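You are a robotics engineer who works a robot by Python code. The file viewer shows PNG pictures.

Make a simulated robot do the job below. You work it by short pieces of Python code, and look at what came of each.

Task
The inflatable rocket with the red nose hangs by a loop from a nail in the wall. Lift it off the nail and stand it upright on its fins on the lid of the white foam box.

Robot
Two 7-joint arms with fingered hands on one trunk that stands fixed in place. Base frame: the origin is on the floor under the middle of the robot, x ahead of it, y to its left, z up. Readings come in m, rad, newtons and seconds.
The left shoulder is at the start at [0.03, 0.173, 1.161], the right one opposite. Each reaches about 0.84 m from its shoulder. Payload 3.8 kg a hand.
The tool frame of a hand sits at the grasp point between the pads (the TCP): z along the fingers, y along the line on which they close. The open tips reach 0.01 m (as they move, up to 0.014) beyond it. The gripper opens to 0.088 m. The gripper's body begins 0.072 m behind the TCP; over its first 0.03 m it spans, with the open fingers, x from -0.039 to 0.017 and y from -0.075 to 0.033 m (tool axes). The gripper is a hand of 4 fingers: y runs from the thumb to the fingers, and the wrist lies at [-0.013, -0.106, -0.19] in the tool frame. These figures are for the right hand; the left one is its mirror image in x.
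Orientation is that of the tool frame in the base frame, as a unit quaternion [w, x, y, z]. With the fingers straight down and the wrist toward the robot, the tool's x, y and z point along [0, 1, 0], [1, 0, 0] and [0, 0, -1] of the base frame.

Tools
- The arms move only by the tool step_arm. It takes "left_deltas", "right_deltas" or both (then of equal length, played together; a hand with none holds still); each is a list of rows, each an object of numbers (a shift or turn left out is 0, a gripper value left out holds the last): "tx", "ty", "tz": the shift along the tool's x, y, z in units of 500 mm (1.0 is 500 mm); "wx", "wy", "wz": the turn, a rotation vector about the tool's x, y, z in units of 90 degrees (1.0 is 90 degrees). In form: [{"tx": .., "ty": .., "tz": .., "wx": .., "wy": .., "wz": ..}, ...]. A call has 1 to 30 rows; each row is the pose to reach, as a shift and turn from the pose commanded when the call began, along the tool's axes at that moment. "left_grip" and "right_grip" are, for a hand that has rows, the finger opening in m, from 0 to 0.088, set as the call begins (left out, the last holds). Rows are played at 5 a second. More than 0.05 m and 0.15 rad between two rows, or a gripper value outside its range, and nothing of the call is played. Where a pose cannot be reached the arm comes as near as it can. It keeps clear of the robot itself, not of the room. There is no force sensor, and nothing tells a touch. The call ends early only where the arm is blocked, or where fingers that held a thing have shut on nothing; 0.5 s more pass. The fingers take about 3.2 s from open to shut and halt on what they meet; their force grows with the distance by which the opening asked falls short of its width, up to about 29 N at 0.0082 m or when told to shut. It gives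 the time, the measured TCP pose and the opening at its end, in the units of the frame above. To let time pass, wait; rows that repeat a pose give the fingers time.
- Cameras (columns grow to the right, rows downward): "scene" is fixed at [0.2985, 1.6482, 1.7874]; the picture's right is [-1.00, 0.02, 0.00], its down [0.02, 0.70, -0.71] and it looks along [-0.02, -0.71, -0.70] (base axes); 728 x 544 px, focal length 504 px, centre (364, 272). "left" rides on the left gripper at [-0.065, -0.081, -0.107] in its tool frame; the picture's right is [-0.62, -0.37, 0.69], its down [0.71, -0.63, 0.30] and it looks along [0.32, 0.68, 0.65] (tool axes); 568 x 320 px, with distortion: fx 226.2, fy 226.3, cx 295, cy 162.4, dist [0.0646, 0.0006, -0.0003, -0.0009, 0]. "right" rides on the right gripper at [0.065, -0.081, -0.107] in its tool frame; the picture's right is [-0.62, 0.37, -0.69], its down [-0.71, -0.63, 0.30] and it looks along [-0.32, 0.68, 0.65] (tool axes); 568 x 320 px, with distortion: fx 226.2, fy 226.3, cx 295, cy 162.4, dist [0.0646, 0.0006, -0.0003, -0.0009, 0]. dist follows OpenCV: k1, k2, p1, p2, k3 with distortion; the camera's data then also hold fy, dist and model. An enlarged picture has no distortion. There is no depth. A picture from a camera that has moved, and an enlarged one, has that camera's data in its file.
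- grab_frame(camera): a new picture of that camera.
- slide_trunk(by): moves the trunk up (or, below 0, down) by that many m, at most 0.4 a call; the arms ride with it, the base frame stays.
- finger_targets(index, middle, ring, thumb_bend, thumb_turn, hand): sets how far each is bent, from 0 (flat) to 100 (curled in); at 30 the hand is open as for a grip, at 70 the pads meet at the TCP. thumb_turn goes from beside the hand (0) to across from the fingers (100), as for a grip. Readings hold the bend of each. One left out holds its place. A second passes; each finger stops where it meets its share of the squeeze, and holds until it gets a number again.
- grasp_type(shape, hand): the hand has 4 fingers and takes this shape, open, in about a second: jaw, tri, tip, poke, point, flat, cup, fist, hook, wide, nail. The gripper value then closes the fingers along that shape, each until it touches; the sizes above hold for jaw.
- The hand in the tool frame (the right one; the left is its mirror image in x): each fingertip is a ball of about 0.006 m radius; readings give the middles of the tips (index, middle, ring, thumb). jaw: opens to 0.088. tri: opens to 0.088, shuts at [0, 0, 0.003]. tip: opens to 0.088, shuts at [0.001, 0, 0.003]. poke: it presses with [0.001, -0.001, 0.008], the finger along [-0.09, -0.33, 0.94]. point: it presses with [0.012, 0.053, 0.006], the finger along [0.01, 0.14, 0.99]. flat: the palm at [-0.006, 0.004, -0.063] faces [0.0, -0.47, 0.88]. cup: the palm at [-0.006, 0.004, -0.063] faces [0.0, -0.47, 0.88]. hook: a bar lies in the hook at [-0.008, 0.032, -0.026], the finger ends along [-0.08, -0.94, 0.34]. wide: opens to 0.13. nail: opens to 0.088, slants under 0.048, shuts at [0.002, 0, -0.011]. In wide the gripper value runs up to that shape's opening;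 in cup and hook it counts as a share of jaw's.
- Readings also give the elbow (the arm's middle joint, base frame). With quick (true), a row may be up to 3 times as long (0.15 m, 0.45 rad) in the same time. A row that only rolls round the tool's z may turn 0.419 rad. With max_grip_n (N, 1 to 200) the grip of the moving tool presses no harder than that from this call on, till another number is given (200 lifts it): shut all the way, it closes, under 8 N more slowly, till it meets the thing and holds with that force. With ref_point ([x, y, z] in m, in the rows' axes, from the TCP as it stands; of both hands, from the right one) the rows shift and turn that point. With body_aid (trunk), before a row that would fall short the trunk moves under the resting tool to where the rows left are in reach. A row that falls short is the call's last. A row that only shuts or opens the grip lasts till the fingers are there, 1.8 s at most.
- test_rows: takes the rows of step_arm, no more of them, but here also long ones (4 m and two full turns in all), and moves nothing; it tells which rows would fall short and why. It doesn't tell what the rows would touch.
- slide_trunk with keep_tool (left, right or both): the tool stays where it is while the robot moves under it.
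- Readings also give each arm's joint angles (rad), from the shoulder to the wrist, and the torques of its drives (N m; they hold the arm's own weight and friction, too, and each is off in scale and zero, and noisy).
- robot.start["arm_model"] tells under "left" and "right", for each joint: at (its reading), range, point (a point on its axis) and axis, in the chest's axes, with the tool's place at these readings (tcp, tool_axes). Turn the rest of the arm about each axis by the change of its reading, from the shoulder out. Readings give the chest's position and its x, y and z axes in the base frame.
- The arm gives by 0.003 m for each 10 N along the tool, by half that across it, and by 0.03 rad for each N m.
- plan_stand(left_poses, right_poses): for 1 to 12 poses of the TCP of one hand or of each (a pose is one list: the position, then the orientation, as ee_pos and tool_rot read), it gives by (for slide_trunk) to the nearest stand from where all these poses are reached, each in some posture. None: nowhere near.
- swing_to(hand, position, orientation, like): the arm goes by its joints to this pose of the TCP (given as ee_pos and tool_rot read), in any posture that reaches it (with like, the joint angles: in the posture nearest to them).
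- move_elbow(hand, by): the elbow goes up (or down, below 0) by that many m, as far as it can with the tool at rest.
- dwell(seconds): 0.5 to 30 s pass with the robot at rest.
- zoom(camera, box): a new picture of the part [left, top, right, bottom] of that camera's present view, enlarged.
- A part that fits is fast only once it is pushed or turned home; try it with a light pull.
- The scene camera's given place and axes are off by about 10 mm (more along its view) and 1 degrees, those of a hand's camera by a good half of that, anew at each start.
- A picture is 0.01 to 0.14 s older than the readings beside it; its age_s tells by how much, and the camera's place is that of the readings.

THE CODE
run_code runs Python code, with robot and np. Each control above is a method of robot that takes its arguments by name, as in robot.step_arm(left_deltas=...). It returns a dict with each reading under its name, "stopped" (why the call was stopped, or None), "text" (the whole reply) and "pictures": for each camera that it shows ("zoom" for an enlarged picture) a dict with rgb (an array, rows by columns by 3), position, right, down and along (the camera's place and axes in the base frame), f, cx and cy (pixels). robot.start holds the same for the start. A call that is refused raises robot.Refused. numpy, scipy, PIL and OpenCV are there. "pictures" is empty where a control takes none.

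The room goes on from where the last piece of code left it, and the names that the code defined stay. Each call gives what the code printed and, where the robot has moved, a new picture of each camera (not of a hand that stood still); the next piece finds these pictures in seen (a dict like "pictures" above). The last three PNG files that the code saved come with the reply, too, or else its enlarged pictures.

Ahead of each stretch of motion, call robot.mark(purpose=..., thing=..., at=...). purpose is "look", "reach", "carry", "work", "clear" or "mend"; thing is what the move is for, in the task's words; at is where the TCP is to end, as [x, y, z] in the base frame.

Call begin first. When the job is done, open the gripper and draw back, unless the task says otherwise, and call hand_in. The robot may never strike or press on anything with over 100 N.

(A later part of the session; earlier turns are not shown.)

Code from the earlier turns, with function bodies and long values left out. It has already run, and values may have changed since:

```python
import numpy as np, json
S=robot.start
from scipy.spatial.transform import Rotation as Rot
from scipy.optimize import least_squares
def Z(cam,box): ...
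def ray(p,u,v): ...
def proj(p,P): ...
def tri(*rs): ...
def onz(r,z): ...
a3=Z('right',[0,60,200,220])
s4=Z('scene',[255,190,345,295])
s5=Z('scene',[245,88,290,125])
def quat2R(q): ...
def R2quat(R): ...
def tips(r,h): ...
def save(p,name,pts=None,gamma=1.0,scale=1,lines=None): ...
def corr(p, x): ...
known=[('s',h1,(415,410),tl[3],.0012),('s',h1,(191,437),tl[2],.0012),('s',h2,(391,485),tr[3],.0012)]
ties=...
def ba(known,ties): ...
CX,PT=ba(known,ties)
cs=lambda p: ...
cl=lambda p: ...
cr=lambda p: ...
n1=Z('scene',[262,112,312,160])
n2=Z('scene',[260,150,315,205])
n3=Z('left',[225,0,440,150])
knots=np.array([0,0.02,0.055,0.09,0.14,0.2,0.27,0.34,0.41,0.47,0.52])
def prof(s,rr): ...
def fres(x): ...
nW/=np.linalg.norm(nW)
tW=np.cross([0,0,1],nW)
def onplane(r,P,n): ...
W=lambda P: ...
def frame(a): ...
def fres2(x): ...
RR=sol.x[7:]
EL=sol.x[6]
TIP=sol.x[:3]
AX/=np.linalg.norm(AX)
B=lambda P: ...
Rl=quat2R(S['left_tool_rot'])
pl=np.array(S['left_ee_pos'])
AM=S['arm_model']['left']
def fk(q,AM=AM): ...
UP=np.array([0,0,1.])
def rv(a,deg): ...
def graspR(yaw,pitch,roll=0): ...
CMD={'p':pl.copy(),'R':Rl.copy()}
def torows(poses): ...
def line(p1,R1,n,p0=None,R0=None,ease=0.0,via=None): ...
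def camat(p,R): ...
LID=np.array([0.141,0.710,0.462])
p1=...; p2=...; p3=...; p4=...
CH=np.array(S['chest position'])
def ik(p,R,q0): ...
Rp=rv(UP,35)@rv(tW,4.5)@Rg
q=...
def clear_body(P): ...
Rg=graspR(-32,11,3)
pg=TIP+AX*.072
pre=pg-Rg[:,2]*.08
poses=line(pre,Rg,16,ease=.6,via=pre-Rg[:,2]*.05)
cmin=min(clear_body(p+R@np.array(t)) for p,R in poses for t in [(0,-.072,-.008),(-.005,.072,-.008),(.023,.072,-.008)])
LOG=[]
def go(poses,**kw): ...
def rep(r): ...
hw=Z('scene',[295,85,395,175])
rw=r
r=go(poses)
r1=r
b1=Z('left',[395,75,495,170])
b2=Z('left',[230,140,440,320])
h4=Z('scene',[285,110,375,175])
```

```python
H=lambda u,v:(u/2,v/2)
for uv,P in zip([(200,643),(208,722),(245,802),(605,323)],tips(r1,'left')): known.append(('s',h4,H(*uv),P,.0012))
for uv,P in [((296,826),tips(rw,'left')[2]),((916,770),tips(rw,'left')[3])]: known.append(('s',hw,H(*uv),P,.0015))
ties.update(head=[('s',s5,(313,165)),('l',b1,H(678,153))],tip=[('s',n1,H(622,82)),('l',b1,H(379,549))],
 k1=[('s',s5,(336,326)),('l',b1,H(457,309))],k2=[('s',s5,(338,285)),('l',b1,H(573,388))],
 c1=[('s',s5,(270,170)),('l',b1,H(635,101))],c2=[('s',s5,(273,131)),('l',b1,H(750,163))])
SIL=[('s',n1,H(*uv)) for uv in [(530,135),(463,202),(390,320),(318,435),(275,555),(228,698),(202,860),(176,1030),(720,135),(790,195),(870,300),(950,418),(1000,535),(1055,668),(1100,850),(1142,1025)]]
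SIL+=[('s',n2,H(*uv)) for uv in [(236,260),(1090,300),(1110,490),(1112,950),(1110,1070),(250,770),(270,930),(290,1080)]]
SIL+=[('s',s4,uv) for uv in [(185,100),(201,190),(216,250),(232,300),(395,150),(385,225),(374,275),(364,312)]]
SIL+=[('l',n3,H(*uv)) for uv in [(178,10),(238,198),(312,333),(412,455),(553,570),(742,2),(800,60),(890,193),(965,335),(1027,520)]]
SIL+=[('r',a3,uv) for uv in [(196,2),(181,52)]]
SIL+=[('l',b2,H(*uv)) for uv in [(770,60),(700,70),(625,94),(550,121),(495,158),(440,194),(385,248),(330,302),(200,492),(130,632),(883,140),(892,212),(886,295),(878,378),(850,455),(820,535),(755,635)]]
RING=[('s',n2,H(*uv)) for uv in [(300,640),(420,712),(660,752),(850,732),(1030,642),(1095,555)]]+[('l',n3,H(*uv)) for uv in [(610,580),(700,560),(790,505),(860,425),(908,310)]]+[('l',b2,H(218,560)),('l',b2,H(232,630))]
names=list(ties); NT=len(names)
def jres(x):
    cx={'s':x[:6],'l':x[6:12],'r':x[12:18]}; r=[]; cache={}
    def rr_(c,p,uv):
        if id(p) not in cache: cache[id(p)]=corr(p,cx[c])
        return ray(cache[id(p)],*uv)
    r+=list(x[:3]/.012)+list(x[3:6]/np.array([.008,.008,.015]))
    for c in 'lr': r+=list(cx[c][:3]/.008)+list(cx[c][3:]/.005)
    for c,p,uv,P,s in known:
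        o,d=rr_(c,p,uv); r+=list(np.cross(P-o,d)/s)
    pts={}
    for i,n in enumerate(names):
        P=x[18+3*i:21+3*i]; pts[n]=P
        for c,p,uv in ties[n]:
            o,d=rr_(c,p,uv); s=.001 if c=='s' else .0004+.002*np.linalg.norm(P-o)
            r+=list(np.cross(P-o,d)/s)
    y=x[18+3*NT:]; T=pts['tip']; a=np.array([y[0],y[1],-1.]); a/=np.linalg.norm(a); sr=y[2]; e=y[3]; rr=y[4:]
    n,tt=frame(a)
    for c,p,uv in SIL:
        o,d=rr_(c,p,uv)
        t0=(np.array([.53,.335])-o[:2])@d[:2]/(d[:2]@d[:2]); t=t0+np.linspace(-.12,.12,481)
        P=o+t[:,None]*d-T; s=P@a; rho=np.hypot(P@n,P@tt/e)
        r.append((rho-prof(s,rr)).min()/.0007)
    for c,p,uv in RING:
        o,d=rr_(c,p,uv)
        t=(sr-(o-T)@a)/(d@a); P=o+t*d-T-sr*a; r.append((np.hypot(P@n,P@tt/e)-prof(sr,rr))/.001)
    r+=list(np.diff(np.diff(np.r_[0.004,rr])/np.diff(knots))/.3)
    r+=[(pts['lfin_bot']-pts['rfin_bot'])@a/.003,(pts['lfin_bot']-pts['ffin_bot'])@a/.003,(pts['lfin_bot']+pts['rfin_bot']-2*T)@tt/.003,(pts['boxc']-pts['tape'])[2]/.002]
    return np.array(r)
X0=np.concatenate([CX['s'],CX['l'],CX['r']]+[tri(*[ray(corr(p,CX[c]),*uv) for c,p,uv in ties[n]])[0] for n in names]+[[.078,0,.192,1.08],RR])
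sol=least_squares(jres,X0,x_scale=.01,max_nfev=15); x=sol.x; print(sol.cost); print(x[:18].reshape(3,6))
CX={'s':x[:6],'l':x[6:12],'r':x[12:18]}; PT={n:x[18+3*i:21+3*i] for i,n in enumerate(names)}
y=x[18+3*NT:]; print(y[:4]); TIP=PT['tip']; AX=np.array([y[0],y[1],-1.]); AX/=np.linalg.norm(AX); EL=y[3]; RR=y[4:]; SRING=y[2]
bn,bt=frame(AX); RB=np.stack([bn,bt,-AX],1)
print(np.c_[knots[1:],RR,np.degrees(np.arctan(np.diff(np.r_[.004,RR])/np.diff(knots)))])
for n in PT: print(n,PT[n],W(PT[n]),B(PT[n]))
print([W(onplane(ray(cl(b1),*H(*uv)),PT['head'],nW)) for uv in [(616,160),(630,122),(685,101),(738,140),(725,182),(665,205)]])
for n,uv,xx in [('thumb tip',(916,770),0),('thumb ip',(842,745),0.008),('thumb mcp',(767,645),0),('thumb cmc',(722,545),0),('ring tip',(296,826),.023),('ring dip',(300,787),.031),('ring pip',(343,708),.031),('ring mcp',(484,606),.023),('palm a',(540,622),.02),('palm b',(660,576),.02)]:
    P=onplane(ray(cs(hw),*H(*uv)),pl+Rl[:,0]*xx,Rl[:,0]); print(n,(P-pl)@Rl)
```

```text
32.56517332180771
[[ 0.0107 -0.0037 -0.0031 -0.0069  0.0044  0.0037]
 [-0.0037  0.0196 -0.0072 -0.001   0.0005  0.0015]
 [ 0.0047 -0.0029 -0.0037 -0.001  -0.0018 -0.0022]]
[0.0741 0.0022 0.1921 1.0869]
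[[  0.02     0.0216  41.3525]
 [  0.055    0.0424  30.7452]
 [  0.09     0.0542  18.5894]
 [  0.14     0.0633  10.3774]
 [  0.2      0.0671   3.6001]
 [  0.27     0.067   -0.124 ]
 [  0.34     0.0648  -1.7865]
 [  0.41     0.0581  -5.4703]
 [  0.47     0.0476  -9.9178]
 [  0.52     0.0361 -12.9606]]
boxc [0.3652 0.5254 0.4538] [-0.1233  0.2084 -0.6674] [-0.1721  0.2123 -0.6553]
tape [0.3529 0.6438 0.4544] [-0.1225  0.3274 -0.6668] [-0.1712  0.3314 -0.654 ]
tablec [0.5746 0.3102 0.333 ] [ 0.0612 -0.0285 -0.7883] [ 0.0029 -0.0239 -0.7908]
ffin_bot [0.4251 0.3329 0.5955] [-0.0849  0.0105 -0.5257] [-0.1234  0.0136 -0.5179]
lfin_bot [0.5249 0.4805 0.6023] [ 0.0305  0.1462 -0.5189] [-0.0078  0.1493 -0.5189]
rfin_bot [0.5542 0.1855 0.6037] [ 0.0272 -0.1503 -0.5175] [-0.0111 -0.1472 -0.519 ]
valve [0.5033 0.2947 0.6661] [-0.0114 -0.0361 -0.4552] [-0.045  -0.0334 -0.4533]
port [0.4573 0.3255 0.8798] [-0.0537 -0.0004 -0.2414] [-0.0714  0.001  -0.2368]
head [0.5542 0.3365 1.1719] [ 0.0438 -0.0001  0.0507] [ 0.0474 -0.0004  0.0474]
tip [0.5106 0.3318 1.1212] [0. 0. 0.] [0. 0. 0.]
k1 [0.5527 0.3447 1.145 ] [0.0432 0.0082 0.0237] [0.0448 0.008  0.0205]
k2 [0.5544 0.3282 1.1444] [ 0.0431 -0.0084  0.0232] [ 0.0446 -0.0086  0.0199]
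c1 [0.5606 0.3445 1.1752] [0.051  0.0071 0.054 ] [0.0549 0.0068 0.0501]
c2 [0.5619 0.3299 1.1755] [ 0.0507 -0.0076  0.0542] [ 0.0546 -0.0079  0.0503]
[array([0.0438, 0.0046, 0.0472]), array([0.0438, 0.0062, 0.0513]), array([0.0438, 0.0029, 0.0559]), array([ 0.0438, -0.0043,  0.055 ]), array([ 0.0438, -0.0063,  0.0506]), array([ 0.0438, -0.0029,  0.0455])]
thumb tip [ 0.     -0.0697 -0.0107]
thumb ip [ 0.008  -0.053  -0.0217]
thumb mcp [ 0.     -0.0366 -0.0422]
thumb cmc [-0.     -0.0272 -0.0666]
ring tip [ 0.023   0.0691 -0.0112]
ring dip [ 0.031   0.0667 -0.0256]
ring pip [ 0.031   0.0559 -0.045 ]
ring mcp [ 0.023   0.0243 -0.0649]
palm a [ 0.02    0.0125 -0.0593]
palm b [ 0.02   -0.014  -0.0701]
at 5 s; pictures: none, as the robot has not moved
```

```python
from scipy.optimize import linprog
def lerp(tab,b):
    ks=sorted(tab); i=0 if b<ks[1] else len(ks)-2
    u=(b-ks[i])/(ks[i+1]-ks[i]); return (1-u)*np.array(tab[ks[i]])+u*np.array(tab[ks[i+1]])
TH={0:[(-.0705,-.012),(-.0535,-.0225),(-.0366,-.043)],30:[(-.0502,.0006),(-.0442,-.0206),(-.0353,-.044)],70:[(-.007,.003),(-.012,-.018),(-.018,-.041)]}
FI={13:[(.070,-.012),(.0667,-.026),(.056,-.045),(.025,-.0655)],30:[(.050,.001),(.050,-.015),(.046,-.037),(.025,-.0655)]}
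def sdf(P):
    b=(np.atleast_2d(P)-TIP)@RB
    f=lambda b:np.hypot(b[:,0],b[:,1]/EL)-prof(-b[:,2],RR)
    g=np.stack([(f(b+e*1e-4)-f(b-e*1e-4))/2e-4 for e in np.eye(3)],1); gn=np.linalg.norm(g,axis=1)
    return f(b)/gn,(g/gn[:,None])@RB.T
def chain(tab,b,xo):
    J=lerp(tab,b); P=np.concatenate([np.linspace(J[i],J[i+1],12) for i in range(len(J)-1)])
    return np.c_[np.full(len(P),xo),P],np.repeat([.006,.0065,.0075][:len(J)-1],12)
def contacts(p,R):
    out=[]
    for tab,xo in [(FI,-.005),(FI,.009),(FI,.023),(TH,0)]:
        for b in np.arange(0,60,.25):
            C,rad=chain(tab,b,xo); P=p+C@R.T; d,g=sdf(P); d=d-rad; i=d.argmin()
            if d[i]<0: out.append((b,i,P[i]-g[i]*rad[i],g[i])); break
    return out
def minmu(cons,F=15,Wt=1.2):
    com=TIP+AX*.28
    for mu in np.arange(.2,1.2,.01):
        cols=[];sel=[]
        for k,(b,i,P,g) in enumerate(cons):
            e1=np.cross(g,UP);e1/=np.linalg.norm(e1);e2=np.cross(g,e1)
            for a in np.arange(16)*np.pi/8:
                f=-g+mu*(np.cos(a)*e1+np.sin(a)*e2); cols.append(np.r_[f,np.cross(P-com,f),[k==0,k==1,k==2]])
        if linprog(np.zeros(len(cols)),A_eq=np.array(cols).T,b_eq=[0,0,Wt,0,0,0,F/3,F/3,F/3]).status==0: return mu
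palm=np.array([(xx,yy,zz) for xx in (-.012,0.01,.03) for yy,zz in [(.02,-.057),(.0125,-.0593),(.004,-.063),(-.014,-.066)]])
for s,pitch,roll,yc,zc in [(.072,11,3,.01,-.002),(.072,11,7,.01,-.002),(.072,13,7,.01,-.005),(.078,13,7,.012,-.002),(.078,13,7,.012,-.005),(.078,13,10,.012,-.003),(.085,13,7,.012,-.001),(.098,13,7,.012,.003)]:
    R=graspR(-32,pitch,roll); p=TIP+AX*s-R@np.array([0.004,yc,zc]); c=contacts(p,R)
    print((s,pitch,roll,yc,zc),'mu',round(minmu(c),2),'palm',sdf(p+palm@R.T)[0].min().round(4),[(float(b),int(i),round(float(-B(P)[2]),3)) for b,i,P,g in c],proj(camat(p,R),PT['head']).round())
```

```text
(0.072, 11, 3, 0.01, -0.002) mu 0.49 palm 0.0066 [(18.25, 3, 0.062), (15.0, 1, 0.075), (12.0, 0, 0.089), (32.75, 4, 0.07)] [[412.  19.]]
(0.072, 11, 7, 0.01, -0.002) mu 0.51 palm 0.0069 [(18.25, 7, 0.058), (16.0, 1, 0.072), (13.75, 0, 0.085), (31.5, 4, 0.074)] [[399.  20.]]
(0.072, 13, 7, 0.01, -0.005) mu 0.51 palm 0.0049 [(17.75, 8, 0.058), (15.75, 3, 0.071), (13.5, 1, 0.085), (30.75, 6, 0.073)] [[395.  11.]]
(0.078, 13, 7, 0.012, -0.002) mu 0.51 palm 0.0057 [(15.25, 4, 0.063), (13.0, 1, 0.077), (11.0, 0, 0.09), (31.25, 4, 0.08)] [[401.   2.]]
(0.078, 13, 7, 0.012, -0.005) mu 1.0 palm 0.0027 [(12.25, 28, 0.057), (11.25, 28, 0.069), (9.75, 28, 0.082), (30.5, 6, 0.08)] [[399.  -2.]]
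(0.078, 13, 10, 0.012, -0.003) mu 0.62 palm 0.0049 [(14.25, 15, 0.058), (13.5, 3, 0.073), (11.75, 1, 0.087), (29.5, 5, 0.083)] [[390.   3.]]
(0.085, 13, 7, 0.012, -0.001) mu 0.54 palm 0.005 [(13.5, 3, 0.069), (11.25, 1, 0.083), (10.0, 1, 0.095), (28.25, 5, 0.086)] [[409. -11.]]
(0.098, 13, 7, 0.012, 0.003) mu 0.52 palm 0.0048 [(10.75, 1, 0.081), (9.25, 1, 0.093), (9.0, 0, 0.107), (23.5, 12, 0.094)] [[427. -35.]]
at 5 s; pictures: none, as the robot has not moved
```

```python
for s,pitch,roll,yc,zc in [(.073,11,4,.009,0),(.073,11,4,.006,0),(.073,11,4,.006,-.002),(.073,11,4,.006,.002)]:
    R=graspR(-32,pitch,roll); p=TIP+AX*s-R@np.array([0.004,yc,zc]); c=contacts(p,R)
    print((s,pitch,roll,yc,zc),'mu',round(minmu(c),2),'palm',sdf(p+palm@R.T)[0].min().round(4),[(float(b),int(i),round(float(-B(P)[2]),3)) for b,i,P,g in c],proj(camat(p,R),PT['head']).round())
Rg=graspR(-32,11,4); pg=TIP+AX*.073-Rg@np.array([.004,.0065,-.001])
SAG=np.array([.001,0,-.0015])
poses=line(pg-SAG,Rg,8,ease=.8,via=(CMD['p']+pg)/2+Rg[:,1]*.004)
print([sdf(p+np.array(r1['left_fingertips'])@R.T)[0].round(4)-.006 for p,R in poses])
robot.mark(purpose='reach',thing='inflatable rocket',at=pg.tolist())
r2=go(poses,max_grip_n=16)
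g1=Z('scene',[250,90,350,175]); save(g1,'g1.png',None,0.6,2)
g2=Z('left',[150,0,500,320]); save(g2,'g2.png',proj(cl(g2),np.array([TIP,PT['head'],PT['k1'],PT['k2']])),0.7,2)
```

```text
(0.073, 11, 4, 0.009, 0) mu 0.48 palm 0.0084 [(19.25, 1, 0.062), (16.0, 0, 0.075), (13.25, 0, 0.088), (31.5, 4, 0.071)] [[412.  21.]]
(0.073, 11, 4, 0.006, 0) mu 0.49 palm 0.0088 [(21.5, 1, 0.063), (18.25, 0, 0.076), (15.5, 0, 0.089), (27.5, 5, 0.071)] [[416.  22.]]
(0.073, 11, 4, 0.006, -0.002) mu 0.55 palm 0.0069 [(21.5, 3, 0.062), (18.0, 1, 0.076), (15.0, 0, 0.089), (26.0, 12, 0.068)] [[415.  19.]]
(0.073, 11, 4, 0.006, 0.002) mu 0.49 palm 0.0108 [(21.75, 0, 0.063), (18.75, 0, 0.075), (15.75, 0, 0.088), (28.75, 4, 0.071)] [[417.  24.]]
[array([0.0527, 0.0542, 0.0555, 0.0562]), array([0.0457, 0.0469, 0.0481, 0.049 ]), array([0.0369, 0.0377, 0.0385, 0.0402]), array([0.0276, 0.028 , 0.0284, 0.0362]), array([0.0192, 0.0193, 0.019 , 0.0292]), array([0.0152, 0.0126, 0.0116, 0.0247]), array([0.0113, 0.0085, 0.0068, 0.0226]), array([0.0096, 0.0067, 0.0046, 0.022 ])]
stopped None t 6.7 pos [0.5145 0.3246 1.0532] err [ 0.0008 -0.0006 -0.    ] [ 0.02  0.07 -0.  ]
  left_gripper_width 0.1295
  left_bend [13.0, 15.0, 12.0, 0.0, 100.0]
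  left_fingertips [[-0.0042, 0.0699, -0.0121], [0.0094, 0.0709, -0.011], [0.0231, 0.0714, -0.0144], [0.0, -0.0706, -0.0129]]
  left_joint angles [0.503, 0.606, -0.038, 2.318, -0.304, -1.337, 1.141]
  left_joint torques [-2.65, -11.48, 1.61, -2.0, -0.28, -0.89, -0.06]
  left_elbow [0.2159, 0.3547, 1.3545]
  chest position [0.0004, 0.0004, 1.1621]
scene [250, 90, 350, 175] 3223.9 773.6 1164.8 (544, 728, 3)
left [150, 0, 500, 320] 232.7 278.1 161.7 (319, 568, 3)
at 7 s; pictures: scene, left, g1.png, g2.png
```

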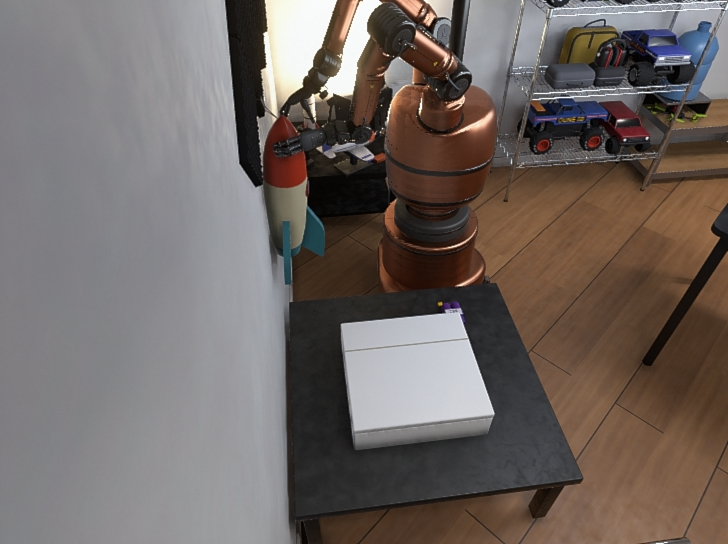

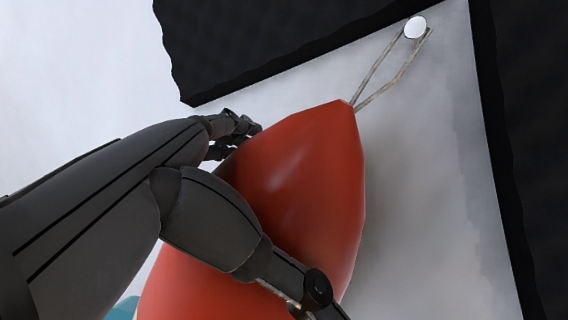

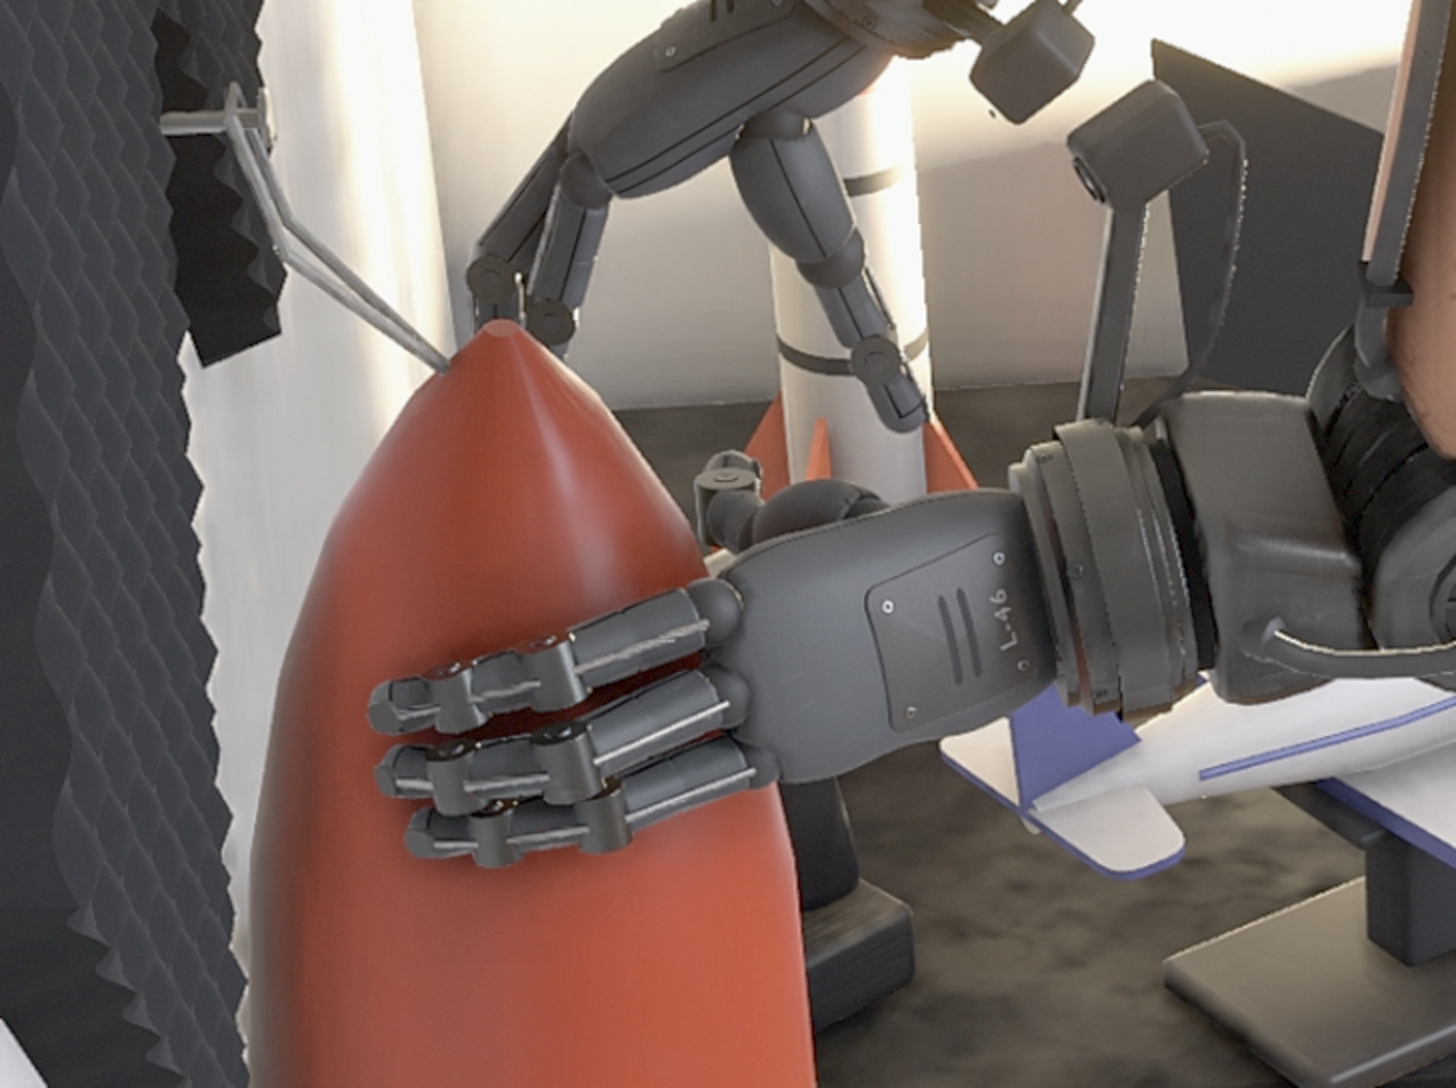

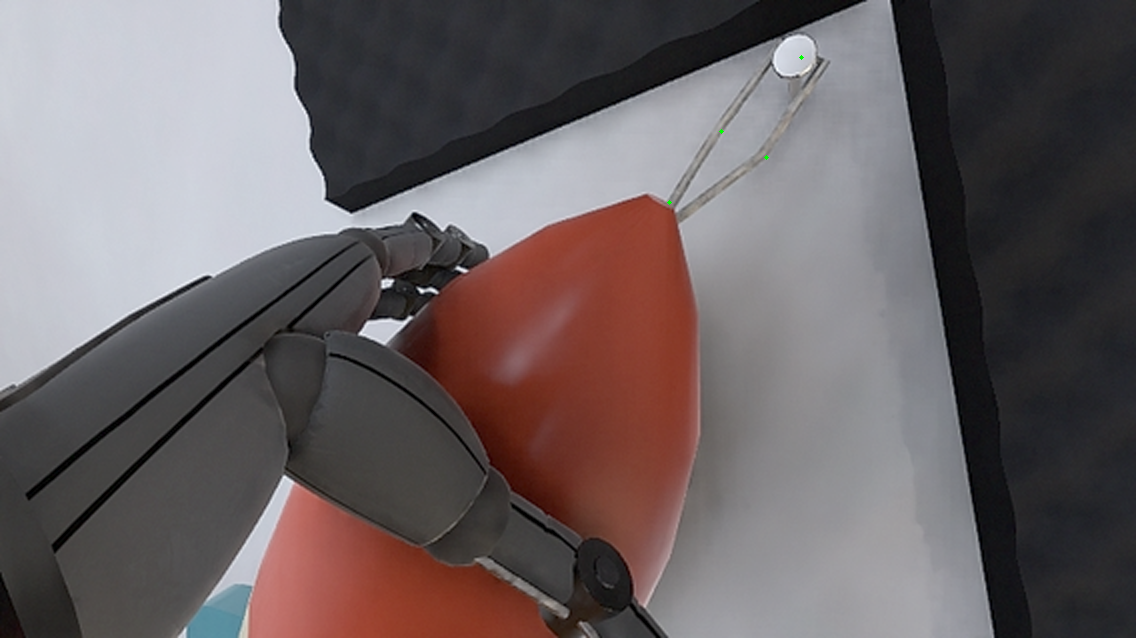

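```python
LB=[320,0,460,125]
e0=Z('left',LB); save(e0,'e0.png',None,0.8,2)
r=robot.finger_targets(thumb_bend=23,index=18,middle=16,hand='left'); rep(r)
r=robot.finger_targets(index=33,middle=30,ring=28,thumb_bend=42,hand='left'); rep(r); print(r['text'])
e1=Z('left',LB); save(e1,'e1.png',None,0.8,2)
g1=Z('scene',[250,90,350,175]); save(g1,'g1.png',None,0.6,2)
```

```text
left [320, 0, 460, 125] 596.2 41.2 414.3 (319, 568, 3)
stopped None t 7.9 pos [0.5142 0.3251 1.0533] err [ 0.0005 -0.0001  0.0001] [ 0.02  0.07 -0.  ]
  left_gripper_width 0.1024
  left_bend [18.0, 20.0, 12.0, 23.0, 100.0]
  left_fingertips [[-0.0057, 0.0621, -0.0048], [0.0087, 0.0648, -0.0011], [0.0231, 0.0714, -0.0144], [0.0106, -0.0543, -0.0023]]
  left_joint angles [0.504, 0.606, -0.038, 2.32, -0.304, -1.337, 1.141]
  left_joint torques [-2.85, -11.28, 1.78, -2.08, -0.32, -0.78, -0.06]
  left_elbow [0.2159, 0.3547, 1.3545]
  chest position [0.0004, 0.0005, 1.1621]
stopped None t 8.9 pos [0.5129 0.3257 1.0537] err [-0.0008  0.0005  0.0005] [-0.27  0.2   0.21]
  left_gripper_width 0.0942
  left_bend [25.0, 27.0, 23.0, 18.0, 100.0]
  left_fingertips [[-0.0061, 0.056, -0.0015], [0.0094, 0.0543, 0.0029], [0.0239, 0.0589, -0.0038], [0.0094, -0.0519, -0.0013]]
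  left_joint angles [0.504, 0.602, -0.038, 2.32, -0.302, -1.335, 1.143]
  left_joint torques [-3.14, -10.12, 1.82, -1.53, -0.29, -0.26, -0.18]
  left_elbow [0.217, 0.3549, 1.3546]
  chest position [0.0001, 0.0005, 1.1622]
clock: 8.9
left_ee_pos: [0.5129, 0.3257, 1.0537]
left_tool_rot: [0.625, 0.19, 0.748, -0.116]
left_gripper_width: 0.0942
left_shape: fingers
left_bend: [25.0, 27.0, 23.0, 18.0, 100.0]
left_fingertips: [[-0.0061, 0.056, -0.0015], [0.0094, 0.0543, 0.0029], [0.0239, 0.0589, -0.0038], [0.0094, -0.0519, -0.0013]]
left_joint angles: [0.504, 0.602, -0.038, 2.32, -0.302, -1.335, 1.143]
left_joint torques: [-3.14, -10.12, 1.82, -1.53, -0.29, -0.26, -0.18]
left_elbow: [0.217, 0.3549, 1.3546]
right_ee_pos: [0.4966, 0.0841, 0.9767]
right_tool_rot: [0.0, 0.707, 0.708, 0.0]
right_gripper_width: 0.0878
right_shape: jaw
right_bend: [30.0, 30.0, 30.0, 30.0, 97.0]
right_fingertips: [[0.0051, 0.0494, 0.0013], [-0.008, 0.0503, 0.0034], [-0.0237, 0.0494, 0.0004], [0.0, -0.0498, 0.0009]]
right_joint angles: [-0.586, 0.887, -0.021, 1.822, 1.56, -0.576, -1.232]
right_joint torques: [-4.28, -13.57, 1.35, -4.2, -0.33, -0.07, -0.08]
right_elbow: [0.2563, -0.0928, 1.3759]
trunk travel left (down, up): [-0.167, 0.423]
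chest position: [0.0001, 0.0005, 1.1622]
chest axes: [[1.0, 0.0001, 0.0], [-0.0001, 1.0, -0.0002], [0.0, 0.0002, 1.0]]
left [320, 0, 460, 125] 596.2 41.2 414.3 (319, 568, 3)
scene [250, 90, 350, 175] 3223.9 773.6 1164.8 (544, 728, 3)
at 9 s; pictures: scene, left, e0.png, e1.png, g1.png
```

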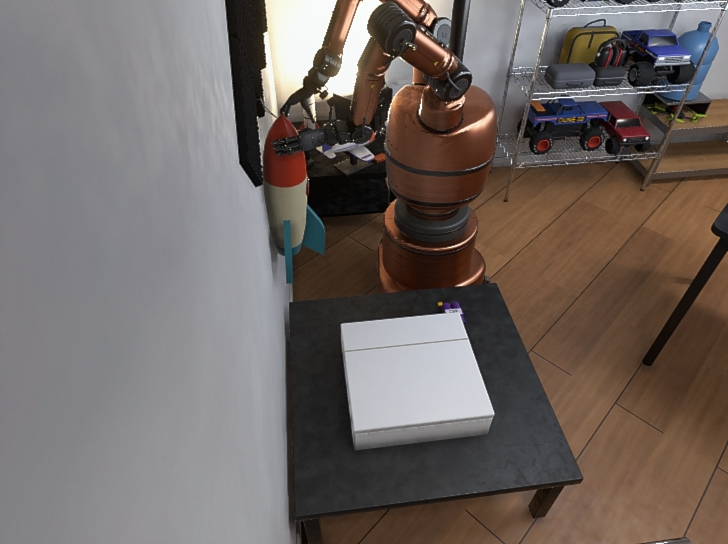

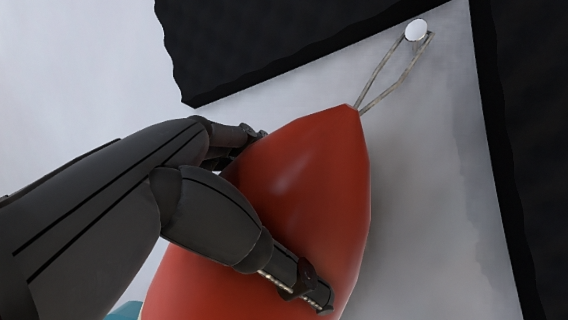

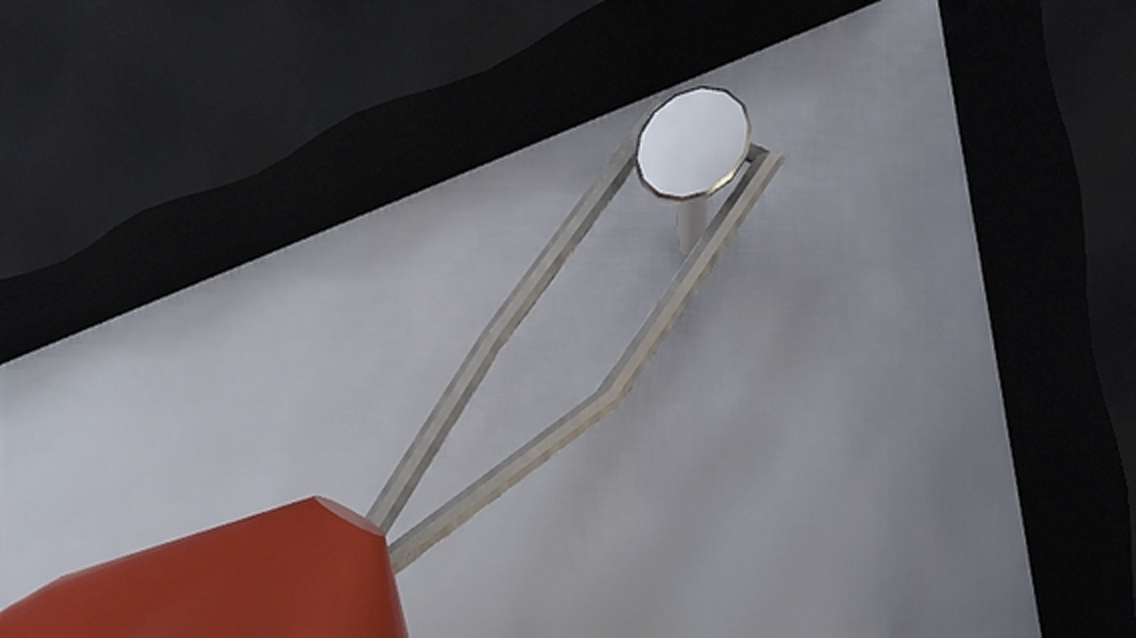

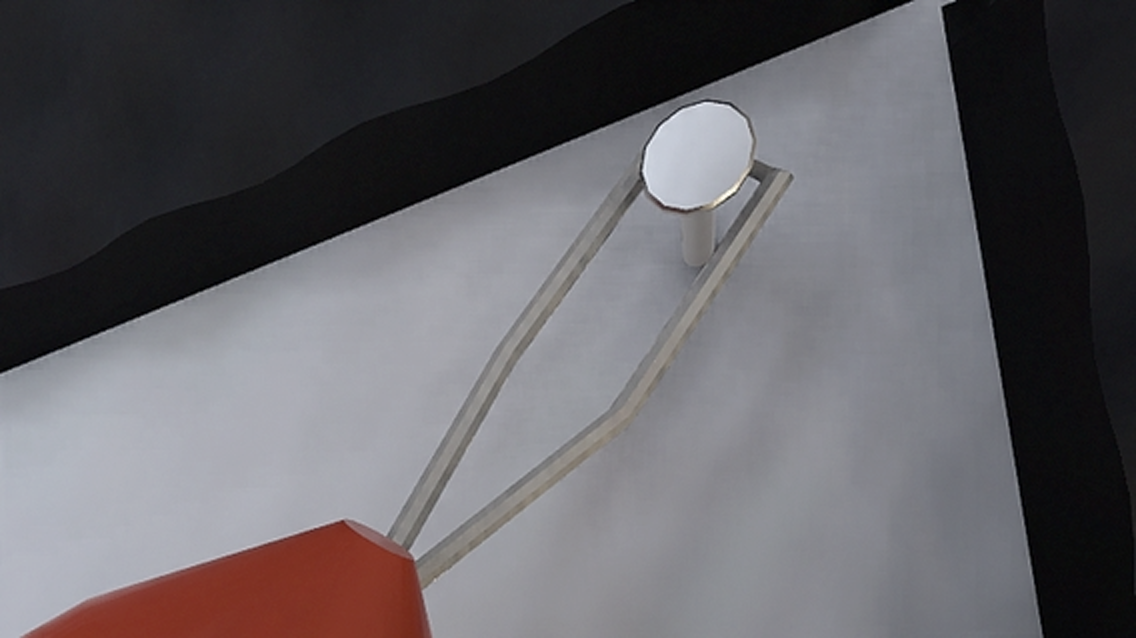

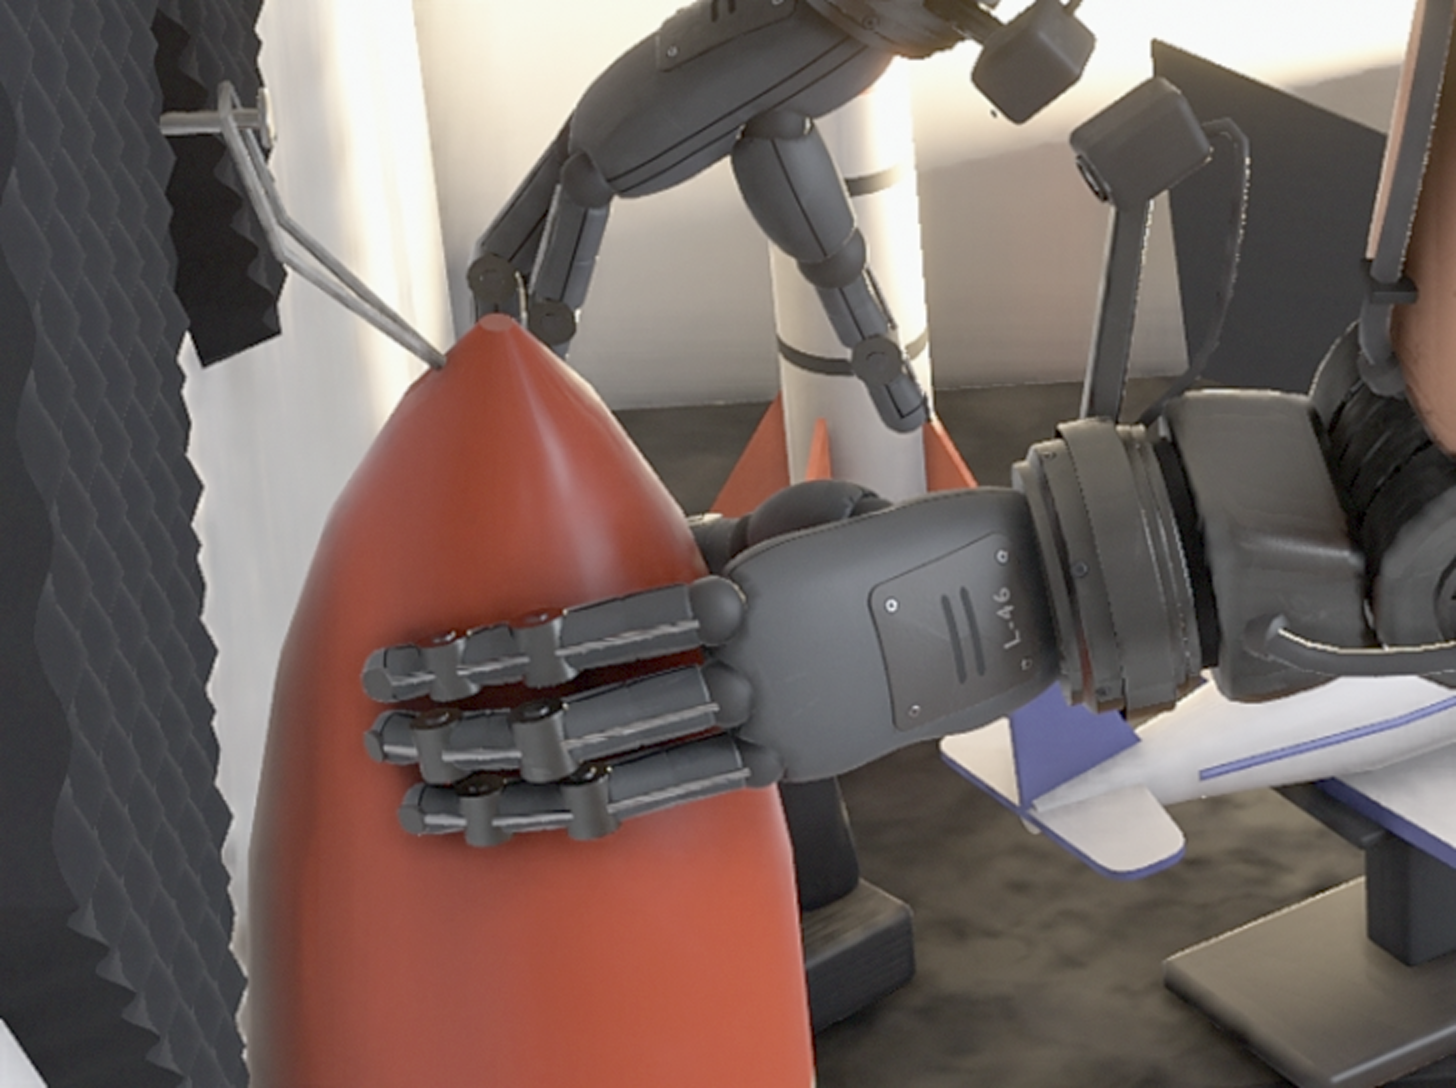

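```python
r3=r
robot.mark(purpose='carry',thing='inflatable rocket',at=(CMD['p']+UP*.024-nW*.03).tolist())
r4=go(line(CMD['p']+UP*.024-nW*.002+tW*.001,CMD['R'],6,ease=.8))
e2=Z('left',LB); save(e2,'e2.png',None,0.8,2)
f2=Z('scene',[245,88,290,125]); save(f2,'f2.png',None,0.7,1)
```

```text
stopped None t 10.4 pos [0.5122 0.327  1.0763] err [ 0.0006  0.0011 -0.0009] [-0.04  0.16  0.11]
  left_gripper_width 0.0859
  left_bend [28.0, 34.0, 27.0, 34.0, 100.0]
  left_fingertips [[-0.0058, 0.0532, 0.0006], [0.0068, 0.0456, 0.0041], [0.0232, 0.054, -0.0022], [0.0113, -0.0465, 0.0012]]
  left_joint angles [0.492, 0.525, -0.03, 2.346, -0.29, -1.283, 1.148]
  left_joint torques [-2.87, -10.93, 1.95, -2.39, -0.23, -0.89, -0.04]
  left_elbow [0.1986, 0.3496, 1.375]
  chest position [0.0004, 0.0005, 1.1621]
left [320, 0, 460, 125] 596.2 41.2 414.3 (319, 568, 3)
scene [245, 88, 290, 125] 7406.1 1782.8 2705.3 (544, 728, 3)
at 10 s; pictures: scene, left, e2.png, f2.png
```

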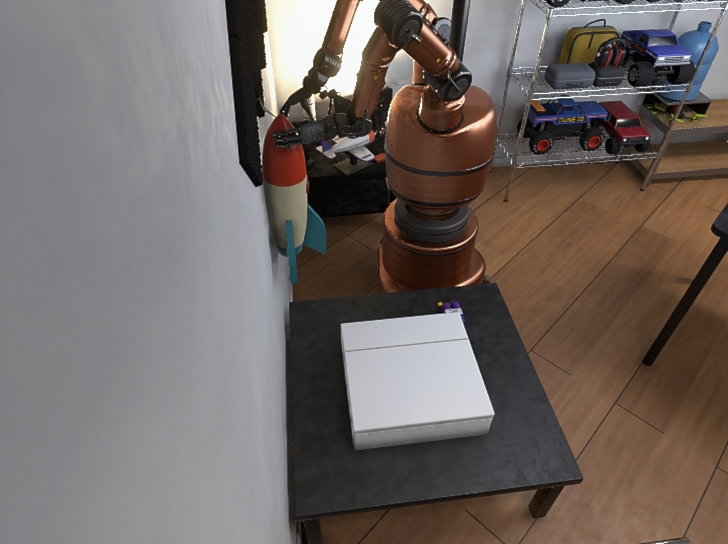

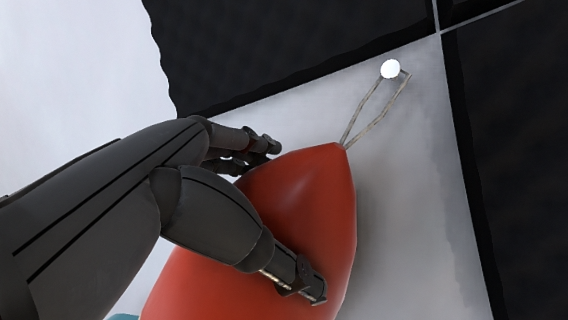

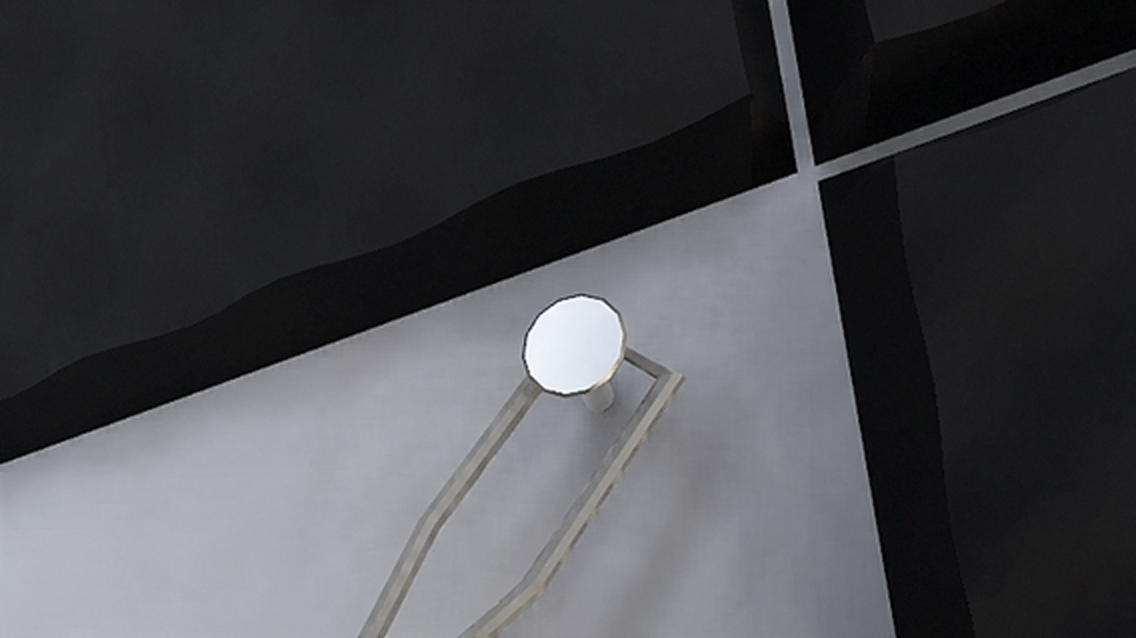

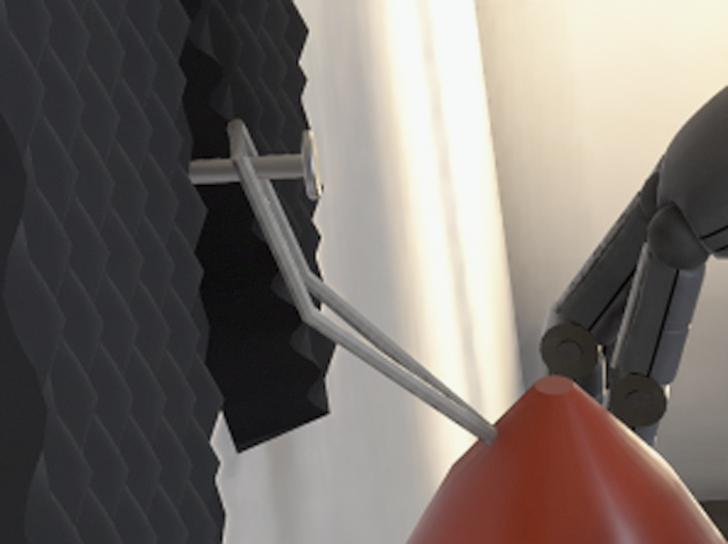

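```python
def jac(q,P):
    J=np.zeros((6,7)); p0,R0,_=fk(q); loc=R0.T@(P-CH-p0)
    for i in range(7):
        d=np.array(q,float); d[i]+=1e-5; p1,R1,_=fk(d)
        J[:3,i]=(p1+R1@loc-p0-R0@loc)/1e-5; J[3:,i]=Rot.from_matrix(R1@R0.T).as_rotvec()/1e-5
    return J
base=(np.array(LOG[2]['left_joint torques'])+np.array(LOG[3]['left_joint torques']))/2
dt=np.array(r3['left_joint torques'])-base
J=jac(r3['left_joint angles'],np.array(r3['left_ee_pos']))
F=np.linalg.lstsq(J[:3].T,dt,rcond=None)[0]; print('force by hand',F,dt,J[:3].T@F)
k1_=Z('left',[190,100,380,320]); save(k1_,'k1.png',None,0.6,2)
k2_=Z('scene',[250,90,350,175]); save(k2_,'k2.png',None,0.6,2)
k3_=Z('scene',[262,225,330,290]); save(k3_,'k3.png',None,0.6,1)
```

```text
force by hand [ 1.2511 -1.0608 -2.4137] [-0.39   1.26   0.125  0.51   0.01   0.575 -0.12 ] [-0.3067  1.2903  0.1616  0.4812 -0.1219  0.5409 -0.0795]
left [190, 100, 380, 320] 335.6 298.0 92.0 (319, 568, 3)
scene [250, 90, 350, 175] 3223.9 773.6 1164.8 (544, 728, 3)
scene [262, 225, 330, 290] 4215.8 933.1 393.4 (544, 728, 3)
at 10 s; pictures: k1.png, k2.png, k3.png
```

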